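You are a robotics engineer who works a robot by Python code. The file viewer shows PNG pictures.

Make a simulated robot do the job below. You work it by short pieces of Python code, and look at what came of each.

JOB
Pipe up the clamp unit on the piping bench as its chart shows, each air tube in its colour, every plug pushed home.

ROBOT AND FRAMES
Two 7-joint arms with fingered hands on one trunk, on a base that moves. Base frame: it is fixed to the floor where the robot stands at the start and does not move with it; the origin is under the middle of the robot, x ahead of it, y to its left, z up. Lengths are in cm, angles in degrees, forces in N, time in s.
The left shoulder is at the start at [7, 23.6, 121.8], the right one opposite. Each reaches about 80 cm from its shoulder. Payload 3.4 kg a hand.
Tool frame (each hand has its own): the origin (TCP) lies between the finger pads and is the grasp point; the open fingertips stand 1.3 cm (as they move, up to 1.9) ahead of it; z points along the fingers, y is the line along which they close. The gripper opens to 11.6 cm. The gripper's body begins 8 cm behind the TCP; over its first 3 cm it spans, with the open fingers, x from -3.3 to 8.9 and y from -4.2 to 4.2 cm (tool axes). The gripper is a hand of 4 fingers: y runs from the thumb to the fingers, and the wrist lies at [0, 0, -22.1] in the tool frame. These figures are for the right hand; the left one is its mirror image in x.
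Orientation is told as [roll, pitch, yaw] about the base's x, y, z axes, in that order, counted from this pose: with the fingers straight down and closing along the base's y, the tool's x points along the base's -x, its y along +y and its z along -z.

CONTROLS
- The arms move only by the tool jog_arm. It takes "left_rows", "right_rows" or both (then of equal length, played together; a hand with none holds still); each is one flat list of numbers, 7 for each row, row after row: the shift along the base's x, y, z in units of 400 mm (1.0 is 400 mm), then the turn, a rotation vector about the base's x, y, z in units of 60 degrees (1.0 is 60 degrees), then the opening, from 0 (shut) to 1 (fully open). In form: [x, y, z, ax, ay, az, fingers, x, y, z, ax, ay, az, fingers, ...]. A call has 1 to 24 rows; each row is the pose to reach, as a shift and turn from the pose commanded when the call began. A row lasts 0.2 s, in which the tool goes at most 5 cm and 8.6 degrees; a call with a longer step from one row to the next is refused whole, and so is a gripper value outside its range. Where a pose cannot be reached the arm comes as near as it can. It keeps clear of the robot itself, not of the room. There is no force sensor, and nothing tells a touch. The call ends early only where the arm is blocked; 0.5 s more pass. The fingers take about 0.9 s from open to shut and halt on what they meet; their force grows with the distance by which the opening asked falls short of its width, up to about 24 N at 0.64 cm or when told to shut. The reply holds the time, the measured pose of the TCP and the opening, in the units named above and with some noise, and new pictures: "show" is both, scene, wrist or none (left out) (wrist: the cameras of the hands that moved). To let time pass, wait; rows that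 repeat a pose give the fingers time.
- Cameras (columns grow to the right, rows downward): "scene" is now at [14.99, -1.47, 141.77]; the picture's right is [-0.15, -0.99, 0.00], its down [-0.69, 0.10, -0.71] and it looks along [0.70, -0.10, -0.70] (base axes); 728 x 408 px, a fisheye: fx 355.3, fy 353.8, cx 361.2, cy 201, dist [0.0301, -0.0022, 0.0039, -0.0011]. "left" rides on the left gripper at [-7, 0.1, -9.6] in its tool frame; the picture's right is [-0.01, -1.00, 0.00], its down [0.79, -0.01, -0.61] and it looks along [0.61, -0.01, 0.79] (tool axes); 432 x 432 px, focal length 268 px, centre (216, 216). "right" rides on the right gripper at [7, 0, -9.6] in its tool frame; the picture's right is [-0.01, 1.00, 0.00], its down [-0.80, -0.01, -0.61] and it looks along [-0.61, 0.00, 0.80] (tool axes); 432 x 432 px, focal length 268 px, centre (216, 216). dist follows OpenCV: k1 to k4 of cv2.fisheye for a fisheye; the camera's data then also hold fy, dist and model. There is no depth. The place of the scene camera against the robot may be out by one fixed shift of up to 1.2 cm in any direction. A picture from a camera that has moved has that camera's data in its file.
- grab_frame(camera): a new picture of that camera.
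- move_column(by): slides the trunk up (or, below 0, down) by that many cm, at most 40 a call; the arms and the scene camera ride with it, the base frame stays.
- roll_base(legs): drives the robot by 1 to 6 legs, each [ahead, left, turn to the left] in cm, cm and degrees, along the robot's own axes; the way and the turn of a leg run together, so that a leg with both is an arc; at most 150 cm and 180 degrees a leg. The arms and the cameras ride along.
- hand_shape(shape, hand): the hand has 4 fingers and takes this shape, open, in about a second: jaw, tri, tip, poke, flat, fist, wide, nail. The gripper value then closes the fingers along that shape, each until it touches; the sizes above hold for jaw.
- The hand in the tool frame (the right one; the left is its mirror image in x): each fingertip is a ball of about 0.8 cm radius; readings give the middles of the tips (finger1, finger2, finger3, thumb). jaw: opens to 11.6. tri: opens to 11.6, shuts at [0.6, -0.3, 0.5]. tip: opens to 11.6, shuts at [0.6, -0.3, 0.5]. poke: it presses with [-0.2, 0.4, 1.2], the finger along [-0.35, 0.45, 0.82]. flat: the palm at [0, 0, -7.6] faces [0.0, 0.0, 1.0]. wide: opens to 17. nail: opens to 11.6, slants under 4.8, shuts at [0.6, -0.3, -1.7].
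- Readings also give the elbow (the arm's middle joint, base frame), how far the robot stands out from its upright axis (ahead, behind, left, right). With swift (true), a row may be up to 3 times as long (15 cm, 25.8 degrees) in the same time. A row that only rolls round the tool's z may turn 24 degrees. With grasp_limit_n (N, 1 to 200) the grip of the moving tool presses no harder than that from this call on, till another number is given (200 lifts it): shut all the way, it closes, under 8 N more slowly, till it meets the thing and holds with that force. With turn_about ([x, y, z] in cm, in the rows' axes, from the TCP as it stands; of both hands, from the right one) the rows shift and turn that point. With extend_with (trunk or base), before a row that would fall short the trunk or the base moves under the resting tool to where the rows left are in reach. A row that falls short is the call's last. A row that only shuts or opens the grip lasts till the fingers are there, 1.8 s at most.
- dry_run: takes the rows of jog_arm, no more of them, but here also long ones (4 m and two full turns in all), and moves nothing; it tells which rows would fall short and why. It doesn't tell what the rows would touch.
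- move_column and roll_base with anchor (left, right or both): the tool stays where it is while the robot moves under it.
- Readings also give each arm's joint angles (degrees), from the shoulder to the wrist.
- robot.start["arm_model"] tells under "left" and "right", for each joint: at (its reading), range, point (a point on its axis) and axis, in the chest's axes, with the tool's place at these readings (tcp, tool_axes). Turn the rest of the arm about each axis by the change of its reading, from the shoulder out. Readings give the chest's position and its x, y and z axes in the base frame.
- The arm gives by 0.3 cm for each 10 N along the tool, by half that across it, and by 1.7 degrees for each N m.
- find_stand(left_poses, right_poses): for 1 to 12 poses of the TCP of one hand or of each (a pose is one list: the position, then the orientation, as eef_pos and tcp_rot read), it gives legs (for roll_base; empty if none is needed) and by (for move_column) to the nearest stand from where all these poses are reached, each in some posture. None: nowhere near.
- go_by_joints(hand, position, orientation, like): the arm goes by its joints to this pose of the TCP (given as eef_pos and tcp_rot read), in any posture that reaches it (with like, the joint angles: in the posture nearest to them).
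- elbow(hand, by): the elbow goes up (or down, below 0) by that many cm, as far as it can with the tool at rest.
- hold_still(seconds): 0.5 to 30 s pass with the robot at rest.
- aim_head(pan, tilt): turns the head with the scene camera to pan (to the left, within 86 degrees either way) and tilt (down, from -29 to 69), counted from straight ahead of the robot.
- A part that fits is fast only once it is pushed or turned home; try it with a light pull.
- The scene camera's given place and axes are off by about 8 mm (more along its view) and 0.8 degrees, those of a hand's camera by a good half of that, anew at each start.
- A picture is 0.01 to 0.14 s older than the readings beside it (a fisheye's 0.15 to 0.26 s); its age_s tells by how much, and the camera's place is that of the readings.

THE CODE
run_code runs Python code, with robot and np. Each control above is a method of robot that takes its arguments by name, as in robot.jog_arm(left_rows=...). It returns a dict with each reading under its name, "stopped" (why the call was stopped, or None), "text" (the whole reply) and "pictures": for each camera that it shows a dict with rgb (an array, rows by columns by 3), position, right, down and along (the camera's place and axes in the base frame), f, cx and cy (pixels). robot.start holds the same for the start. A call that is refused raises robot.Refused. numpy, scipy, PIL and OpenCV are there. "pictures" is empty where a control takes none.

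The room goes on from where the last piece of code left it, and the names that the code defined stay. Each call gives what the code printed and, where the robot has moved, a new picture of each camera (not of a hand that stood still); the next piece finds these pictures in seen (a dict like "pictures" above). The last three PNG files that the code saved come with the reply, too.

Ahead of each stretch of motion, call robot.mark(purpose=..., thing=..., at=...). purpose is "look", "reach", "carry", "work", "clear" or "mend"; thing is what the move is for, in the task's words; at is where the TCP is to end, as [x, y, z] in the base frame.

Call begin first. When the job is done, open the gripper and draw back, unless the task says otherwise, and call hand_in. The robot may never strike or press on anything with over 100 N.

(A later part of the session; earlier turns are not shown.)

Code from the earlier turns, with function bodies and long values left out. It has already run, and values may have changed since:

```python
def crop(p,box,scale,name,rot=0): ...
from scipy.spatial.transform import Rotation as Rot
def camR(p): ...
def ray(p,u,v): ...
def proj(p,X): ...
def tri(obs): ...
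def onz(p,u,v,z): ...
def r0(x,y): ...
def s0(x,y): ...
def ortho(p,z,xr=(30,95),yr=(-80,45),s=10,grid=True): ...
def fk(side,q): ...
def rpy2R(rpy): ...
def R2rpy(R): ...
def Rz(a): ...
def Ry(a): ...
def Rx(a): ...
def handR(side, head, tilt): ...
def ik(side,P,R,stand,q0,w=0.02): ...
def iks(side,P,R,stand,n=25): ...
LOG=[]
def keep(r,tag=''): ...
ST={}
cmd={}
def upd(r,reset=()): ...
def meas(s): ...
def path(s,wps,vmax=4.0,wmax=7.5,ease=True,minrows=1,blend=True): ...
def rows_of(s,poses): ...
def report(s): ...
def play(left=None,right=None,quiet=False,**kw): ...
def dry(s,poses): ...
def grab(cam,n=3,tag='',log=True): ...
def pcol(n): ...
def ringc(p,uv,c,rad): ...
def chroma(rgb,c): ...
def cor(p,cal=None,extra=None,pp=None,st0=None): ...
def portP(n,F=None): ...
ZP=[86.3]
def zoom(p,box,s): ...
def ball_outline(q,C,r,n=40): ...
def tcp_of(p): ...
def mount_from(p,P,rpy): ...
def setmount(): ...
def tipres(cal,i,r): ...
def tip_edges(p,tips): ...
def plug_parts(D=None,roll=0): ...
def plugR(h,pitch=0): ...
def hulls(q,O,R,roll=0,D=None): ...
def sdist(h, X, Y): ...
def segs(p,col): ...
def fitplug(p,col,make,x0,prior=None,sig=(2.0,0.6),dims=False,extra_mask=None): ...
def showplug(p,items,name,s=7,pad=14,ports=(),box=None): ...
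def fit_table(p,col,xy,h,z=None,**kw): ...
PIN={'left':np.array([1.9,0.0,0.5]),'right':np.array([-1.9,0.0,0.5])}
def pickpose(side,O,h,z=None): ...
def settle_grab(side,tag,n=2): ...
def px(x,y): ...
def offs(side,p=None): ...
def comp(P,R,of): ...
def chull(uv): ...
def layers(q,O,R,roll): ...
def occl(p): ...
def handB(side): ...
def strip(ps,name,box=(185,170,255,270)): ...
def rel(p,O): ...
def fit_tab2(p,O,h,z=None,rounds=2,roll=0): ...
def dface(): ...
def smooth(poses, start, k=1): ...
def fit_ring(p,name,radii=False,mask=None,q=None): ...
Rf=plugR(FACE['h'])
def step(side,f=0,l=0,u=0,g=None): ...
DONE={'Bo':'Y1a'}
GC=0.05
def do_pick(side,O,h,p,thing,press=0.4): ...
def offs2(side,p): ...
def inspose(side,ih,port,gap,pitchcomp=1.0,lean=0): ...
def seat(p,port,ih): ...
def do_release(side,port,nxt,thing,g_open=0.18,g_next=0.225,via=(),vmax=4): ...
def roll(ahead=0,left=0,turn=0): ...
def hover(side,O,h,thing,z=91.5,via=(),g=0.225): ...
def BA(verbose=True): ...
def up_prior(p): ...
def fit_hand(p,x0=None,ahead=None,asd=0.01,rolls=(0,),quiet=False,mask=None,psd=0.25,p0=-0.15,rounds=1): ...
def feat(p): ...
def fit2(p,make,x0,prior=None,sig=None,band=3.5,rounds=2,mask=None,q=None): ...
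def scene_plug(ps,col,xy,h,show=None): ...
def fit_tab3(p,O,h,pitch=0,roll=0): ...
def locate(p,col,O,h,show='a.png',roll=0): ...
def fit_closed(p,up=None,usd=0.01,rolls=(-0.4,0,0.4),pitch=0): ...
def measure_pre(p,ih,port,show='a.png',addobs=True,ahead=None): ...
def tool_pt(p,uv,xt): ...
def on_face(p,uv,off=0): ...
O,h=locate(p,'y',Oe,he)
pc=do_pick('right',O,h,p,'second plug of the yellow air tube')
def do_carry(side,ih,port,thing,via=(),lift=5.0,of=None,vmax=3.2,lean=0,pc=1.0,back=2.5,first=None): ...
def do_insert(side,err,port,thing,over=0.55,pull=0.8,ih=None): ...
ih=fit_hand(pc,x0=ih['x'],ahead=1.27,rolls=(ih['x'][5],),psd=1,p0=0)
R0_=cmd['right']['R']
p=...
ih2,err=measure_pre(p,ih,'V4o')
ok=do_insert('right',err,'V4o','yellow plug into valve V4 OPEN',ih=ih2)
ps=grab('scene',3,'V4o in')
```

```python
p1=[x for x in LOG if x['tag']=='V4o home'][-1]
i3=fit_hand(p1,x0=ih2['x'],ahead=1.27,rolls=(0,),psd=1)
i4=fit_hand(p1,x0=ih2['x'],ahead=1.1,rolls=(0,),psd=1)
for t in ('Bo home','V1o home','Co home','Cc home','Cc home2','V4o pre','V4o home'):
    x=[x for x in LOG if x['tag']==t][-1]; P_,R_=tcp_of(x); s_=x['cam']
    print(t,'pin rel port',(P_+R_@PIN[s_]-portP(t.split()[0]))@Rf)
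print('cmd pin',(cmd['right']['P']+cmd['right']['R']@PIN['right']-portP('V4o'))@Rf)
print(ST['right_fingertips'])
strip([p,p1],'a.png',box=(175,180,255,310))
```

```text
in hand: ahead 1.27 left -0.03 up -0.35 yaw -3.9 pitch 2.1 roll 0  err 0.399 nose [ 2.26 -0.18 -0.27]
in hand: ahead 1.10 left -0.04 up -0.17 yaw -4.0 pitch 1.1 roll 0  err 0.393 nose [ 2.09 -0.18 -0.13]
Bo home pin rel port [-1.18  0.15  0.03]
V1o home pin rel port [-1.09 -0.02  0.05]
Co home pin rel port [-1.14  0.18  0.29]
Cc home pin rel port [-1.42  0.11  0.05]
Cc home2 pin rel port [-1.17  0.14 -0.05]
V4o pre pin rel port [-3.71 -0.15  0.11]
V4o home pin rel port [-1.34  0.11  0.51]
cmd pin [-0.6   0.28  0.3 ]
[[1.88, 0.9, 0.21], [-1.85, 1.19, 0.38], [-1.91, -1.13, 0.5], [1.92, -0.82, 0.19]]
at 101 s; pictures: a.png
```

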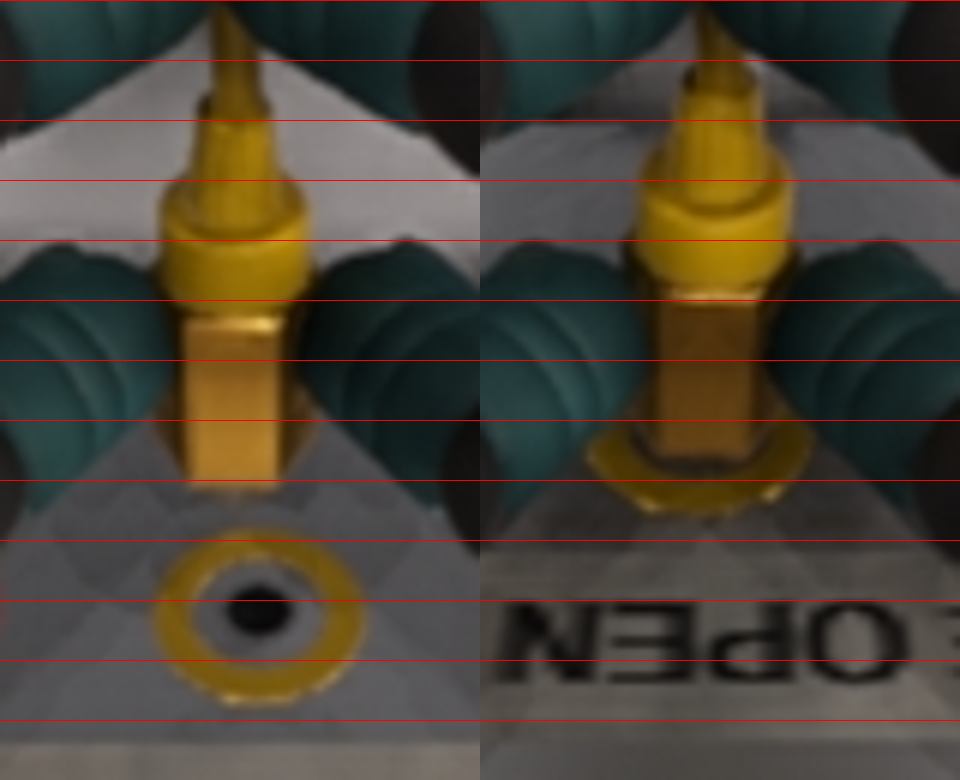

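```python
def pin_pose(side,f,l,u,lean=0,g=None):
    """shift the pinch point in the face's axes and lean the hand about it"""
    P,R=cmd[side]['P'],cmd[side]['R']; C=P+R@PIN[side]+Rf@np.array([f,l,u])
    R2=Rot.from_rotvec(-Rf[:,1]*np.radians(lean)).as_matrix()@R
    return C-R2@PIN[side],R2,cmd[side]['g'] if g is None else g
robot.mark(purpose="work", thing="yellow plug into valve V4 OPEN", at=[77.4,-31.4,91.5])
rows=[pin_pose('right',-0.6,-0.15,-0.1,1,0.03),pin_pose('right',-0.65,-0.22,-0.17,2,0.03),pin_pose('right',-0.3,-0.22,-0.17,2,0.03),pin_pose('right',0.05,-0.22,-0.17,2,0.03)]
play(right=rows,grasp_limit_n=20); p1b=grab('right',3,'V4o home2')
print(seat(p1b,'V4o',ih2)[0]); P_,R_=tcp_of(p1b); print((P_+R_@PIN['right']-portP('V4o'))@Rf,ST['right_fingertips'])
strip([p1,p1b],'a.png',box=(175,180,255,310))
```

```text
right t=102.5 P=[ 77.43 -31.39  91.45] dP=[-0.43  0.01 -0.01] dR=[-0.27  0.12  0.1 ] open=1.05 q=[87.5, 12.1, -101.6, 69.3, 89.0, -76.1, -32.7]
0.060000000000000275
[-1.18  0.02  0.47] [[1.86, 0.72, 0.18], [-1.86, 1.24, 0.29], [-1.91, -1.13, 0.5], [1.92, -0.82, 0.19]]
at 102 s; pictures: scene, right, a.png
```

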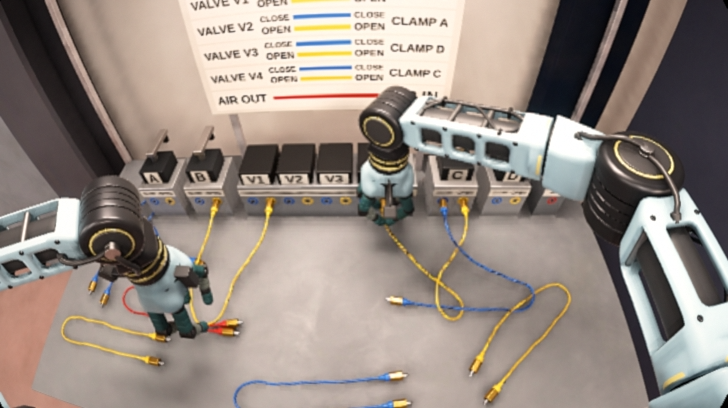

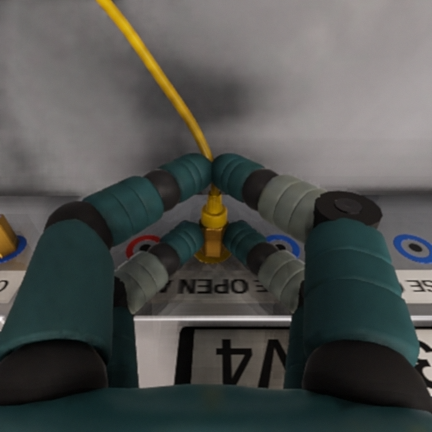

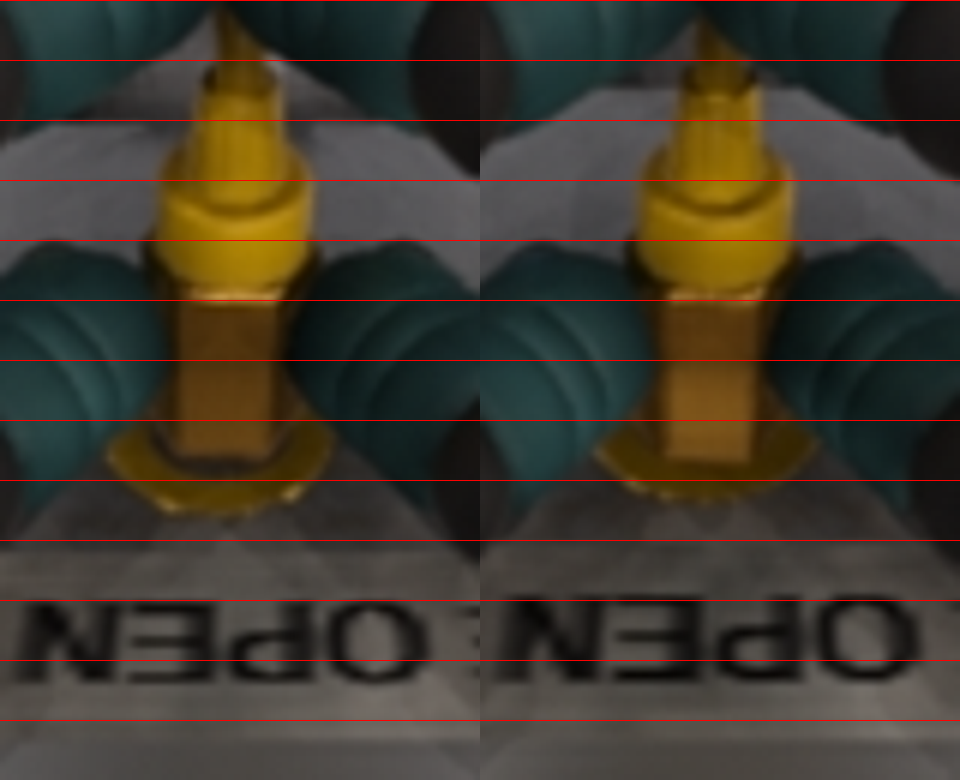

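```python
play(right=[step('right',-0.45),step('right',-0.8)]); p2=grab('right',3,'V4o pull')
print(seat(p2,'V4o',ih2)[0]); strip([p1b,p2],'a.png',box=(175,180,255,310))
ps=grab('scene',3,'V4o in2')
Oe,he=scene_plug(ps,'b',(62,-30.7),78)
```

```text
right t=103.4 P=[ 77.31 -31.34  91.48] dP=[ 0.24 -0.01  0.02] dR=[-0.29 -0.18 -0.  ] open=1.04 q=[87.8, 13.1, -101.7, 71.7, 88.2, -75.8, -31.1]
0.04000000000000026
scene plug [ 61.84 -30.82  86.64] 76.0 0.14
at 103 s; pictures: scene, a.png
```

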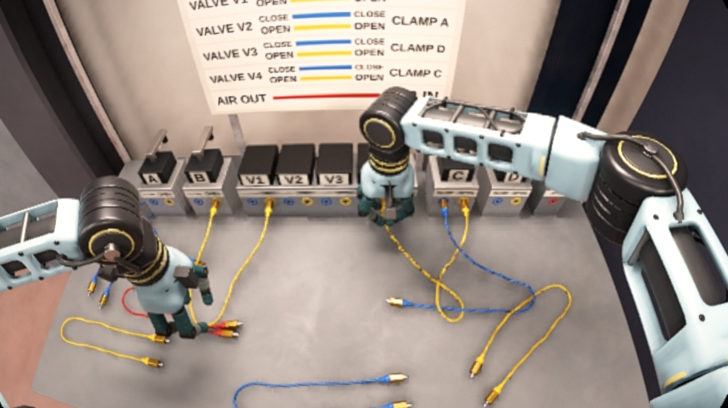

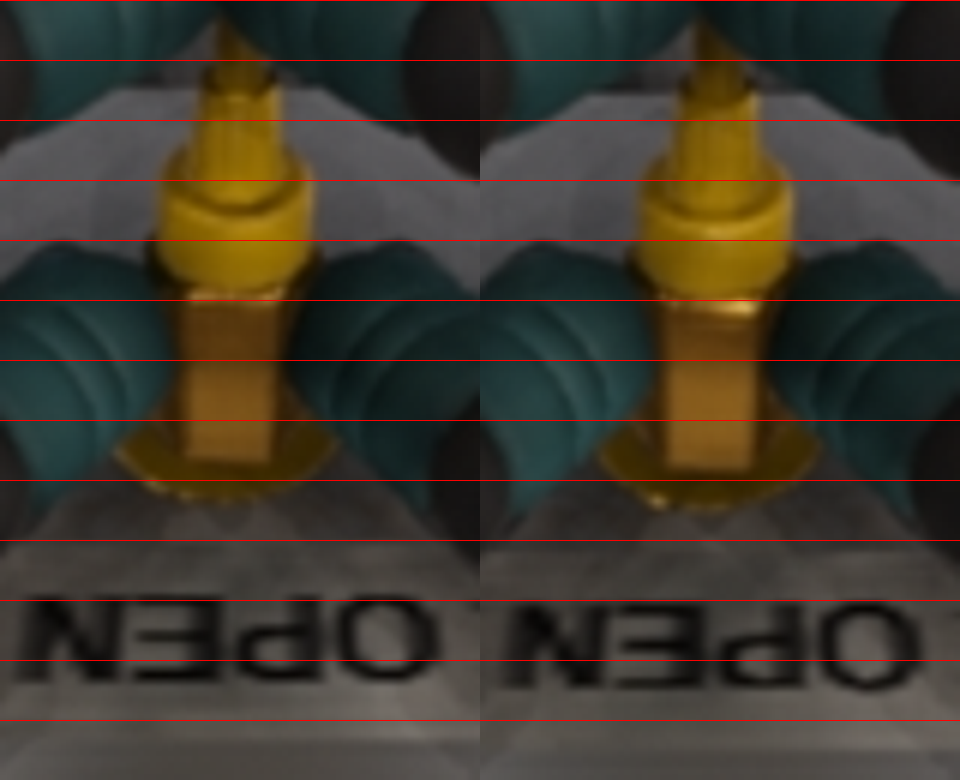

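```python
DONE['V4o']='Y4b'
GL=16
def do_pick(side,O,h,p,thing,press=0.35):
    of=offs2(side,p); of=(np.array([of[0][0],of[0][1],0.5*of[0][2]]),of[1]); P,R=comp(*pickpose(side,O,h,z=87.38-press),of)
    robot.mark(purpose="reach", thing=thing, at=[float(x) for x in pickpose(side,O,h,z=87.4)[0]])
    g=cmd[side]['g']
    rows=path(side,[(P+[0,0,2.2],R,g)],vmax=2.0,ease=False)+[(P+[0,0,1.0],R,g),(P+[0,0,0.3],R,g),(P,R,g),(P,R,g),(P,R,GC)]
    r=play(**{side:rows},grasp_limit_n=GL); print('tips',ST[side+'_fingertips'])
    return grab(side,3,thing+' closed')
def do_carry(side,ih,port,thing,via=(),lift=5.0,of=None,vmax=3.2,lean=0,pc=1.0,back=3.0,first=None):
    P,R=inspose(side,ih,port,2.3,pitchcomp=pc,lean=lean)
    robot.mark(purpose="carry", thing=thing, at=[float(x) for x in P+dface()*2.3])
    if of is not None: P=P-of
    P0,R0=cmd[side]['P'].copy(),cmd[side]['R']; g=cmd[side]['g']
    pr=float(np.clip(meas(side)[0][2]-P0[2],0,1))
    if first is None: first=[(P0+[0,0,z],R0,g) for z in (pr*0.6,pr*0.85,pr+0.6,pr+1.8)]
    sv=dict(cmd[side]); cmd[side]=dict(P=first[-1][0],R=first[-1][1],g=g)
    wps=([(P0+[0,0,lift],R0,g)] if lift else [])+list(via)+[(P-dface()*back+[0,0,0.15*back],R,g)]
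    rest=path(side,wps,vmax=vmax,wmax=7.5)+[(P-dface()*back*k,R,g) for k in (0.6,0.3,0.1,0)]
    rest=smooth(rest,first[-1][0]); cmd[side]=sv
    rows=first+rest
    d=dry(side,rows if len(rows)<=24 else rows[::-1][::2][::-1])
    if not d.startswith('every row'): print(d); return None
    play(**{side:rows}); print('tips',ST[side+'_fingertips'])
    return grab(side,3,port+' pre')
pr=do_release('right','V4o',pickpose('right',Oe,he,z=91.8),'second plug of the blue air tube',via=[(np.array([69,-31.5,95.0]),handR('right',25,0),None)])
crop(pr,(96,140,316,340),4,'b.png')
p=grab('right',4,'B4b near'); O,h=locate(p,'b',Oe,he)
```

```text
right t=107.7 P=[ 60.98 -34.25  91.83] dP=[-0.05 -0.21  0.03] dR=[-0.02 -0.1  -0.15] open=2.55 q=[90.9, 33.3, -105.5, 115.7, 83.8, -76.2, -87.8]
plug [ 62.11 -30.84  86.64] heading 74.6 pitch -0.2 roll -6 err 0.319 rel [ 1.66 -0.25 -4.74] [np.float64(-0.2), np.float64(0.2)]
at 108 s; pictures: scene, right, b.png, a.png
```

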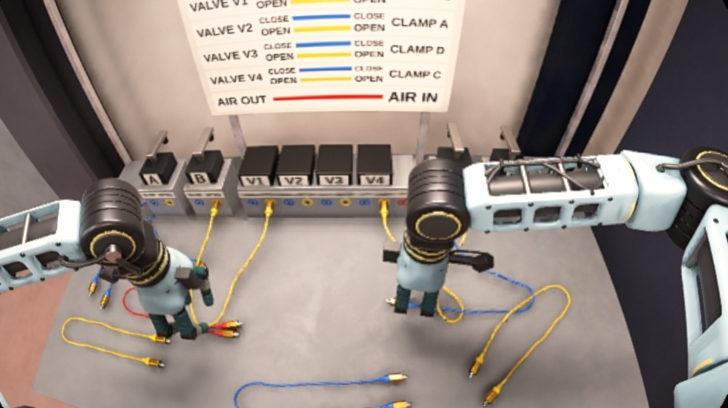

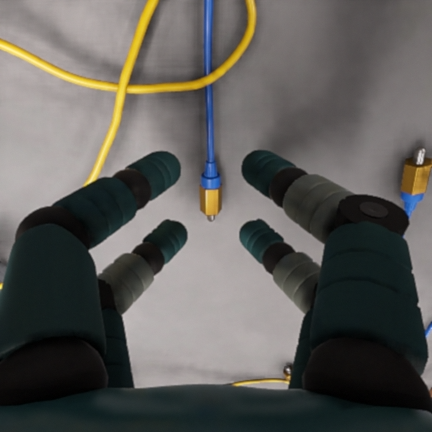

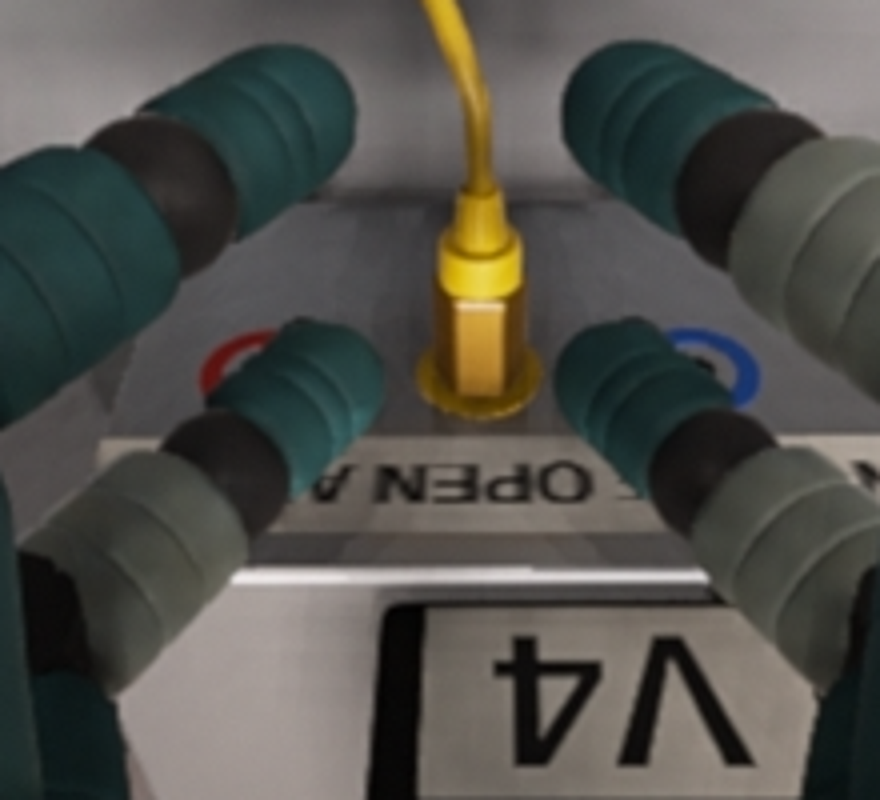

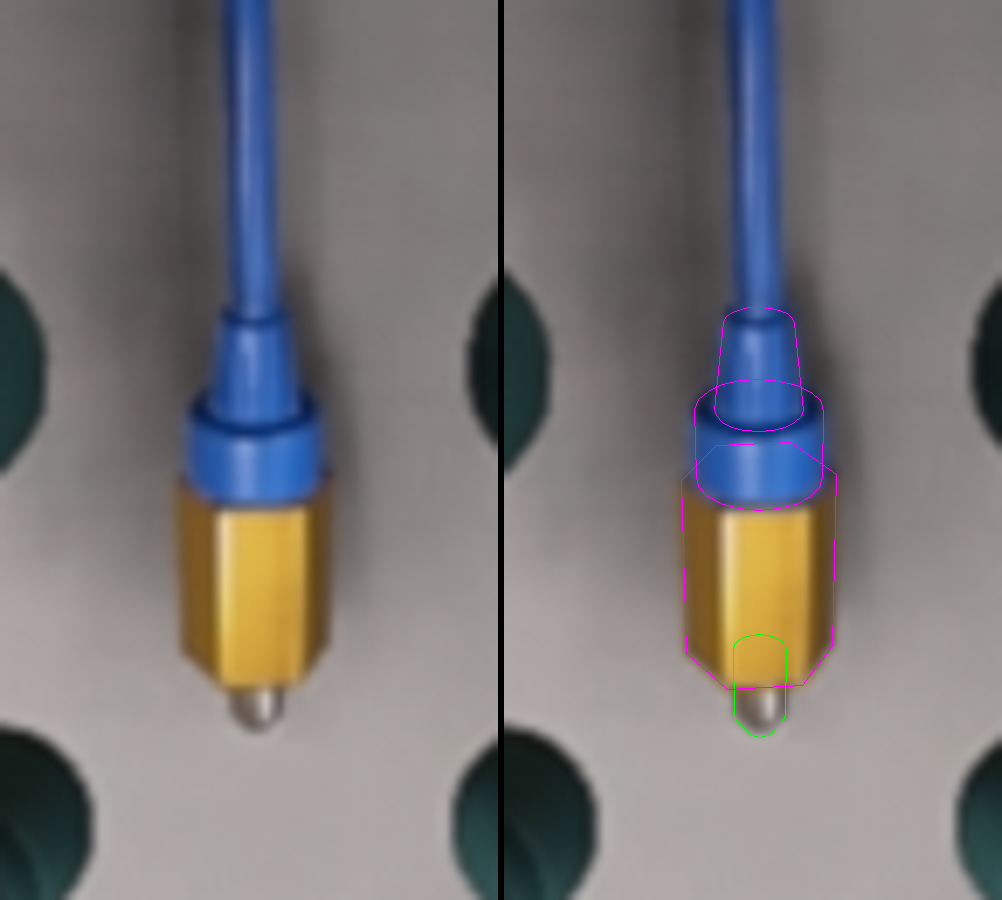

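```python
GB=1.47
pc=do_pick('right',O,h,p,'second plug of the blue air tube')
ih=fit_closed(pc,pitch=0); hv=rel(pc,O); print('from hover',hv); showplug(pc,[ih['it']],'b.png',pad=24)
def blend(pc,ih,hv,w=0.3):
    return fit_hand(pc,x0=ih['x'],ahead=(1-w)*ih['x'][0]+w*hv[0],rolls=(ih['x'][5],),psd=1,p0=ih['x'][4])
tips=np.array(ST['right_fingertips'])
if 2.2<tips[1,1]-tips[2,1]<3.1:
    ih=blend(pc,ih,hv)
    p=do_carry('right',ih,'V4c','blue air tube plug to valve V4 CLOSE',lift=0,lean=2.5,pc=0,via=[(np.array([62.5,-32,91.5]),handR('right',66,0),None),(np.array([66.5,-28.5,92.5]),handR('right',28,1),None)])
    ih2,err=measure_pre(p,ih,'V4c')
```

```text
right t=109.8 P=[ 61.17 -33.86  87.39] dP=[-0.09  0.04  0.4 ] dR=[-0.09 -0.29 -0.13] open=0.92 q=[85.8, 31.2, -108.3, 111.9, 78.3, -72.4, -86.4]
tips [[1.8, 1.15, 0.36], [-1.89, 1.33, 0.53], [-1.91, -1.66, 0.44], [1.92, -1.27, 0.51]]
up by height -0.33 by tips -0.17 [ 61.07 -33.98  87.56]
closed: ahead 1.31 left -0.15 up -0.25 yaw 0.3 pitch 0.0 roll -5  err 0.372
from hover [ 1.4  -0.16 -0.43]
in hand: ahead 1.33 left -0.16 up -0.27 yaw 0.3 pitch 0.3 roll -5  err 0.374 nose [ 2.33 -0.14 -0.26]
right t=115.5 P=[ 75.09 -27.62  91.48] dP=[-0.01 -0.19 -0.09] dR=[-0.    0.1   0.02] open=0.5 q=[86.3, 8.9, -100.1, 72.1, 87.4, -77.5, -25.9]
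tips [[1.91, 0.89, 0.46], [-1.89, 1.33, 0.53], [-1.88, -1.54, 0.45], [1.87, -0.73, 0.42]]
    [ 1.34 -0.13 -0.35 -0.21 -0.05 -0.08] 0.345
    [ 1.34 -0.13 -0.35 -0.2  -0.06 -0.08] 0.344
in hand: ahead 1.34 left -0.13 up -0.35 yaw -2.0 pitch -0.6 roll -2  err 0.344 nose [ 2.34 -0.21 -0.37]
ring off [0.07 0.07] fit 0.29 nose rel port (fwd,left,up) [-1.33 -0.1  -0.08] plug yaw/pitch vs face [-2.31  2.11]
at 116 s; pictures: scene, right, b.png, a.png
```

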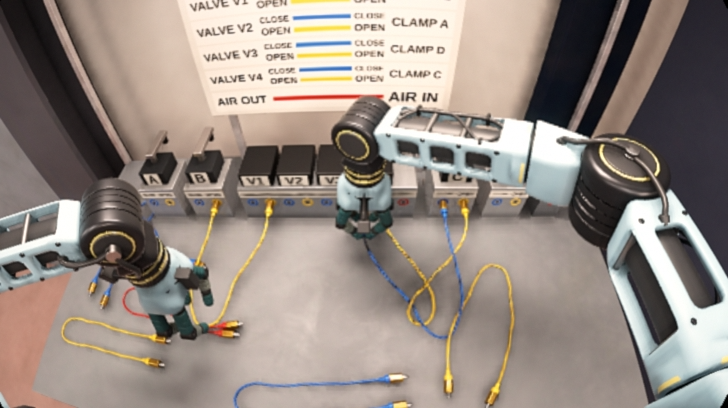

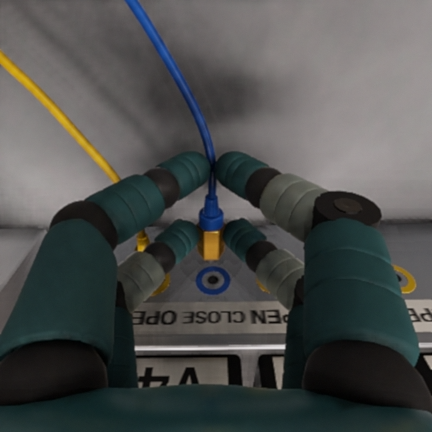

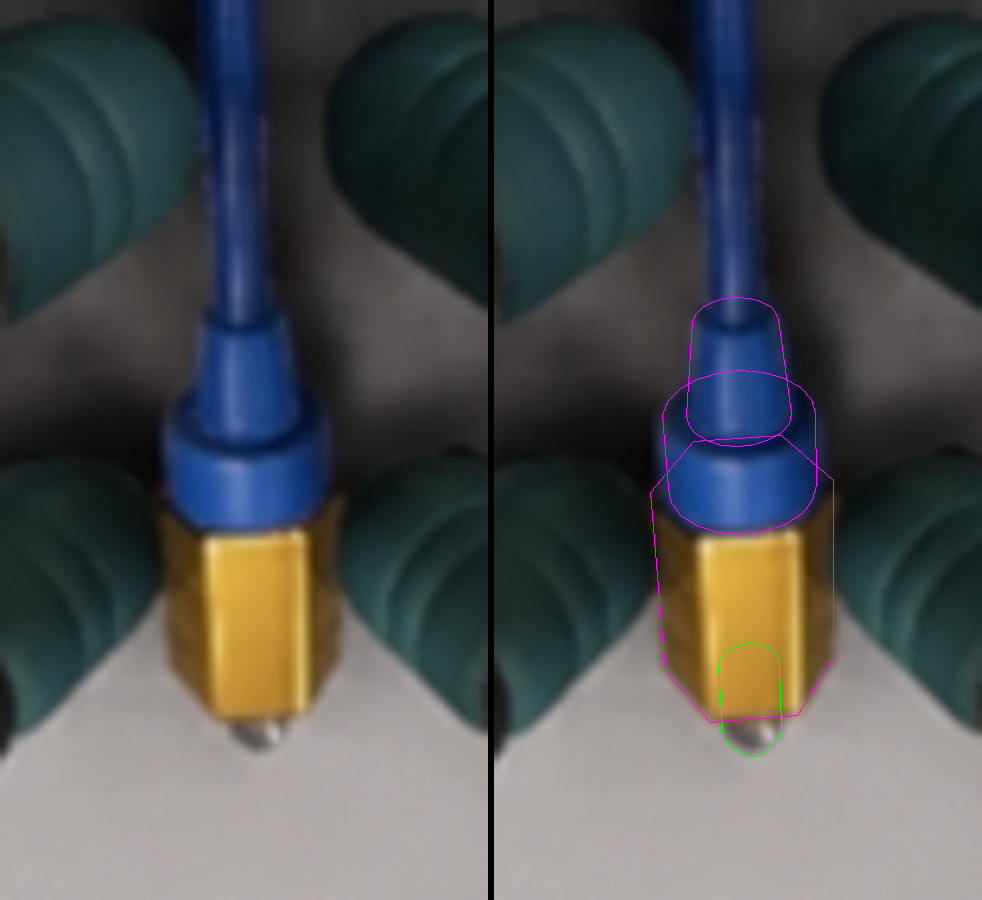

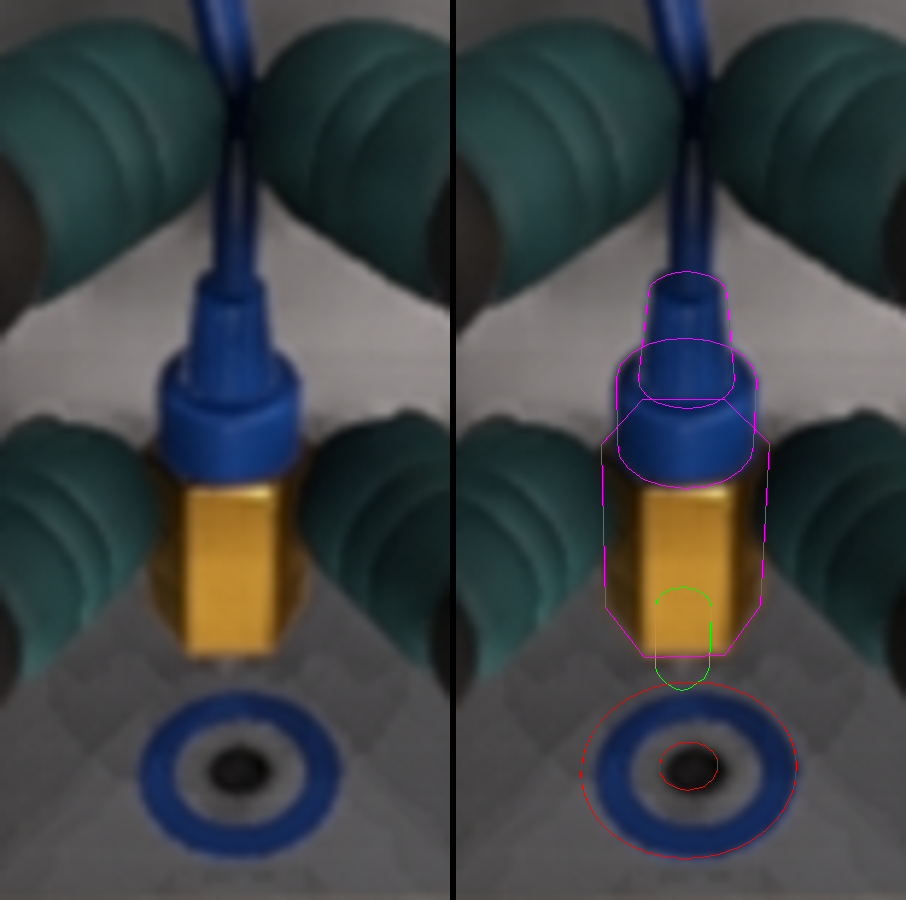

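```python
def do_insert(side,err,port,thing,over=0.5,pull=0.78,ih=None,g=None,lag=(0,0)):
    gap=-err[0]+1.0; l,u=-err[1]+lag[0],-err[2]+lag[1]
    d=Rf.T@ih['R'][:,0]; yaw=np.degrees(np.arcsin(d[1])); pit=np.degrees(np.arcsin(d[2]))
    dy=-yaw*0.8 if abs(yaw)>1 else 0; dp=-(pit-1)*0.8 if pit<-1.5 else 0
    P0,R0=cmd[side]['P'],cmd[side]['R']; N=P0+R0@(ih['Ot']+ih['Rt'][:,0])
    Q=Rz(dy)@Rot.from_rotvec(-Rf[:,1]*np.radians(dp)).as_matrix(); P1=N+Q@(P0-N); R1=Q@R0
    g=cmd[side]['g'] if g is None else g
    st=lambda f:(P1+Rf@np.array([f,l,u]),R1,g)
    robot.mark(purpose="work", thing=thing, at=[float(x) for x in st(gap)[0]])
    fs=[gap-1.75,gap-1.25,gap-0.75,gap-0.25,gap+0.2,gap+over]
    play(**{side:[st(f) for f in fs]}); p1=grab(side,3,port+' home')
    g1,it=seat(p1,port,ih); P_,R_=tcp_of(p1); print('gap when pushed %.2f'%g1,'pin',(P_+R_@PIN[side]-portP(port))@Rf)
    if g1>0.12: print('NOT HOME'); strip([LOG[-2],p1],'a.png',box=(175,180,255,310)); return False
    return do_pull(side,port,ih,p1,pull)
def do_pull(side,port,ih,p1,pull=0.78):
    play(**{side:[step(side,-0.45),step(side,-pull)]}); p2=grab(side,3,port+' pull')
    g2,it=seat(p2,port,ih); print('gap when pulled %.2f'%g2)
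    strip([p1,p2],'a.png',box=(175,180,255,300))
    if g2<0.12: DONE[port]=True
    return g2<0.12
ok=do_insert('right',err,'V4c','blue plug into valve V4 CLOSE',ih=ih2,g=0.03,lag=(-0.04,-0.04)); print(ok)
ps=grab('scene',3,'V4c in')
ortho(cor(ps),ZP[0]-0.3,xr=(38,88),yr=(-78,-10),s=18).save('o.png')
```

```text
right t=117.5 P=[ 77.64 -27.85  91.78] dP=[-0.28 -0.1   0.18] dR=[-0.01  0.   -0.13] open=0.34 q=[85.5, 5.3, -98.9, 62.1, 88.2, -78.2, -34.0]
gap when pushed 0.94 pin [-1.09  0.12  0.59]
NOT HOME
False
at 117 s; pictures: scene, right, a.png, o.png
```

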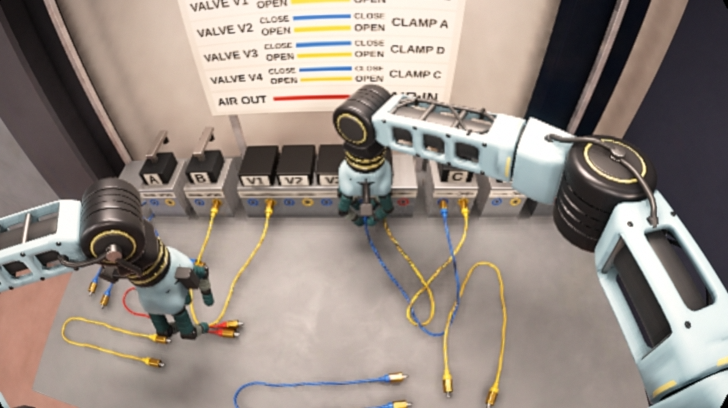

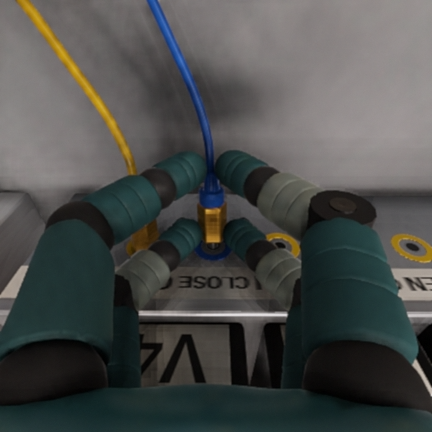

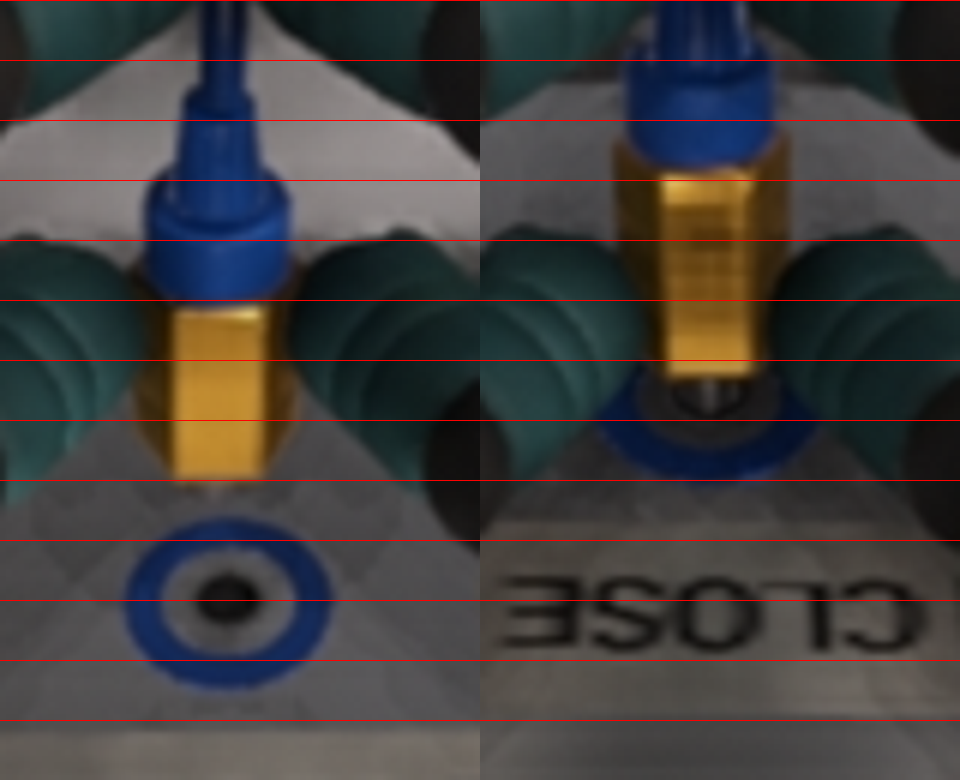

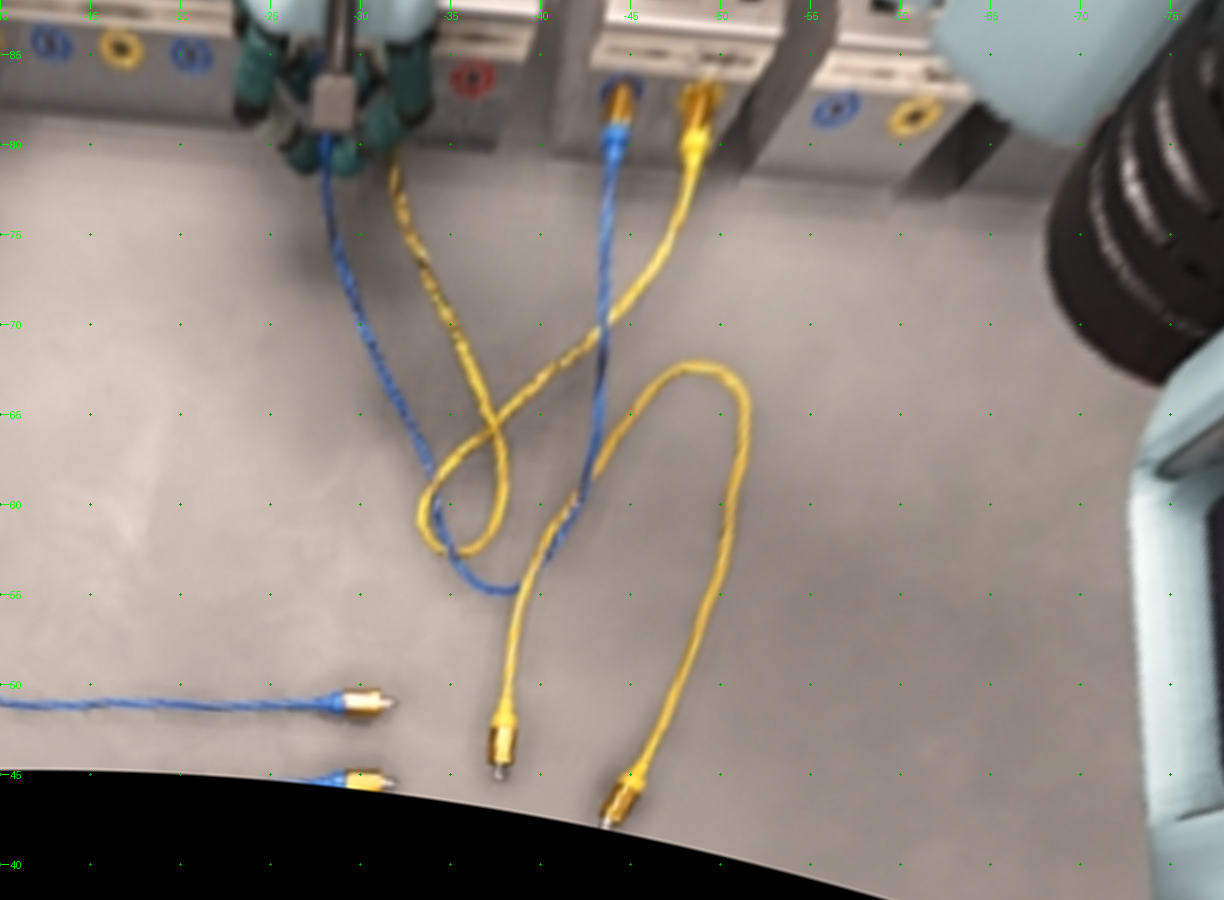

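```python
robot.mark(purpose="mend", thing="blue air tube plug, lay down and grip anew", at=[70.5,-24,87.5])
g=cmd['right']['g']; Rr=handR('right',8,0)
rows=smooth(path('right',[(step('right',-2.0)[0],cmd['right']['R'],g),(np.array([72,-25.3,90.5]),handR('right',3,0),g),(np.array([70.5,-24.0,88.6]),Rr,g)],vmax=1.8),cmd['right']['P'])
rows+=[(np.array([70.5,-24.0,87.85]),Rr,g),(np.array([70.5,-24.0,87.6]),Rr,g),(np.array([70.5,-24.0,87.6]),Rr,0.215)]
play(right=rows); print(ST['right_fingertips'])
p=grab('right',4,'B4b laid'); P_,R_=tcp_of(p)
O0=P_+R_@PIN['right']+plugR(8)[:,0]*0.1
O,h=locate(p,'b',O0,8)
```

```text
right t=120.0 P=[ 70.32 -24.11  87.45] dP=[-0.18 -0.11 -0.15] dR=[-0.09 -0.11 -0.3 ] open=2.49 q=[82.3, 5.8, -102.4, 75.9, 85.5, -75.4, -31.3]
[[1.95, 1.99, 0.49], [-1.94, 2.13, 0.47], [-1.89, -2.04, 0.46], [1.93, -2.0, 0.35]]
plug [ 72.73 -23.66  86.65] heading 9.6 pitch 0.3 roll -4 err 0.089 rel [ 0.59  0.08 -0.43] [np.float64(0.3), np.float64(-0.0)]
at 120 s; pictures: scene, right, a.png
```

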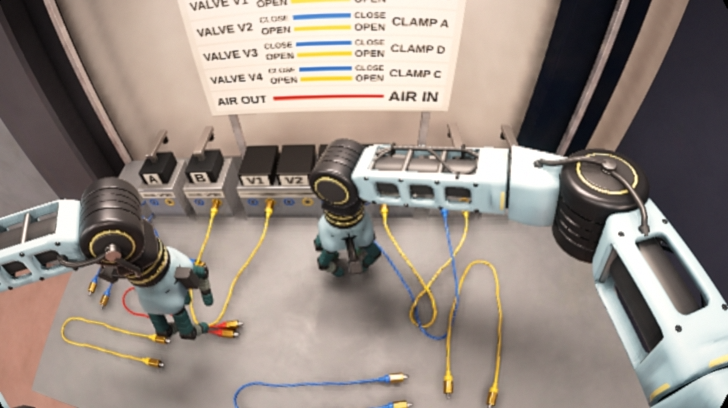

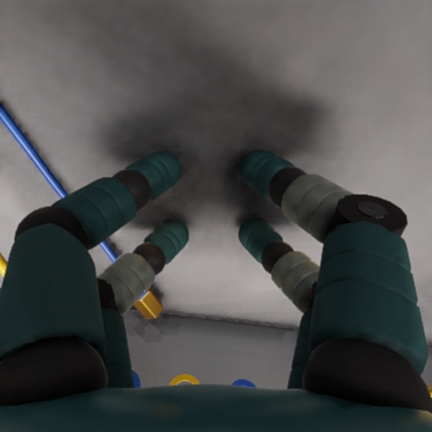

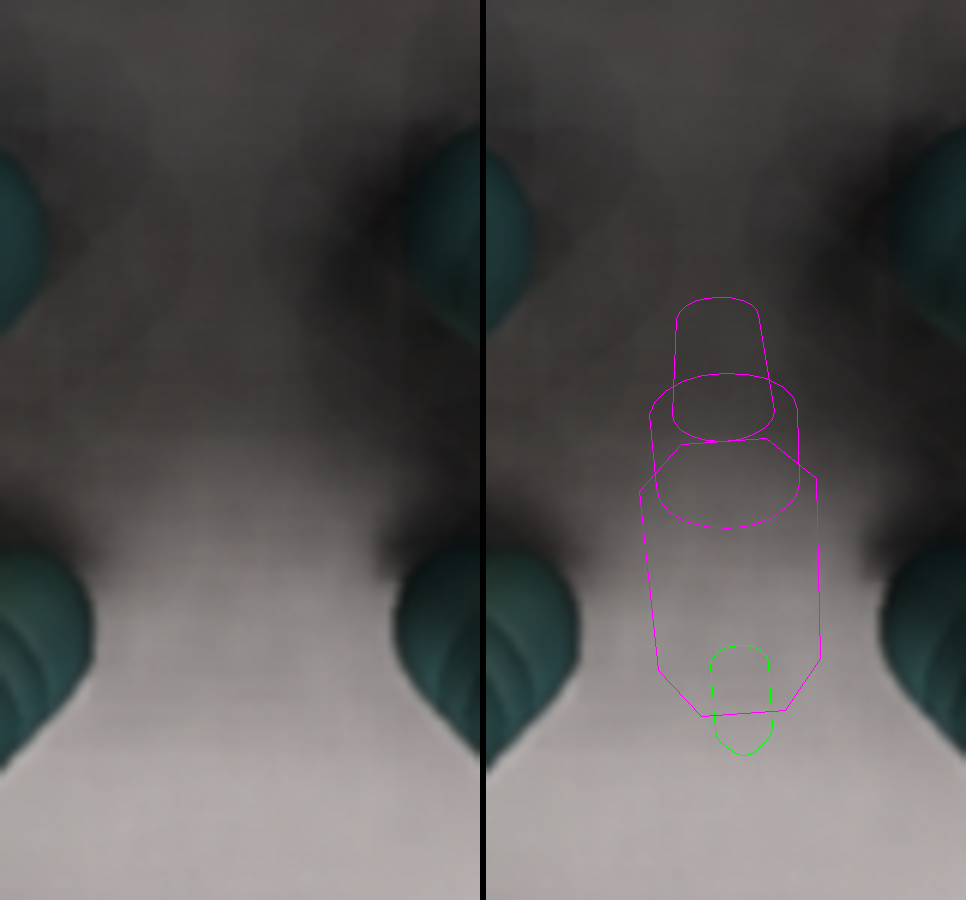

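```python
robot.mark(purpose="mend", thing="dropped blue air tube plug", at=[71.5,-25.3,93.5])
play(right=smooth(path('right',[(np.array([70.6,-24.2,90.5]),cmd['right']['R'],None),(np.array([71.5,-25.3,93.5]),handR('right',8,0),None)],vmax=2.5),cmd['right']['P']))
p=grab('right',4,'B4b dropped'); ps=grab('scene',3,'B4b dropped')
X=onz(cor(LOG[-3]),152,310,ZP[0]); print(X)
O,h=locate(p,'b',X,20); print((O-portP('V4c'))@Rf)
crop(p,(0,0,432,432),2.5,'b.png')
```

```text
right t=121.4 P=[ 71.43 -25.19  93.45] dP=[-0.07  0.11 -0.05] dR=[-0.09 -0.11 -0.3 ] open=2.52 q=[87.6, 8.5, -98.6, 78.3, 89.3, -80.7, -32.9]
[ 79.56 -27.1   86.64]
plug [ 79.43 -26.78  87.07] heading 31.2 pitch 12.6 roll -14 err 0.347 rel [ 5.77 -2.73 -6.01] [np.float64(12.6), np.float64(5.8)]
[-1.31  1.18 -3.87]
at 121 s; pictures: scene, right, a.png, b.png
```

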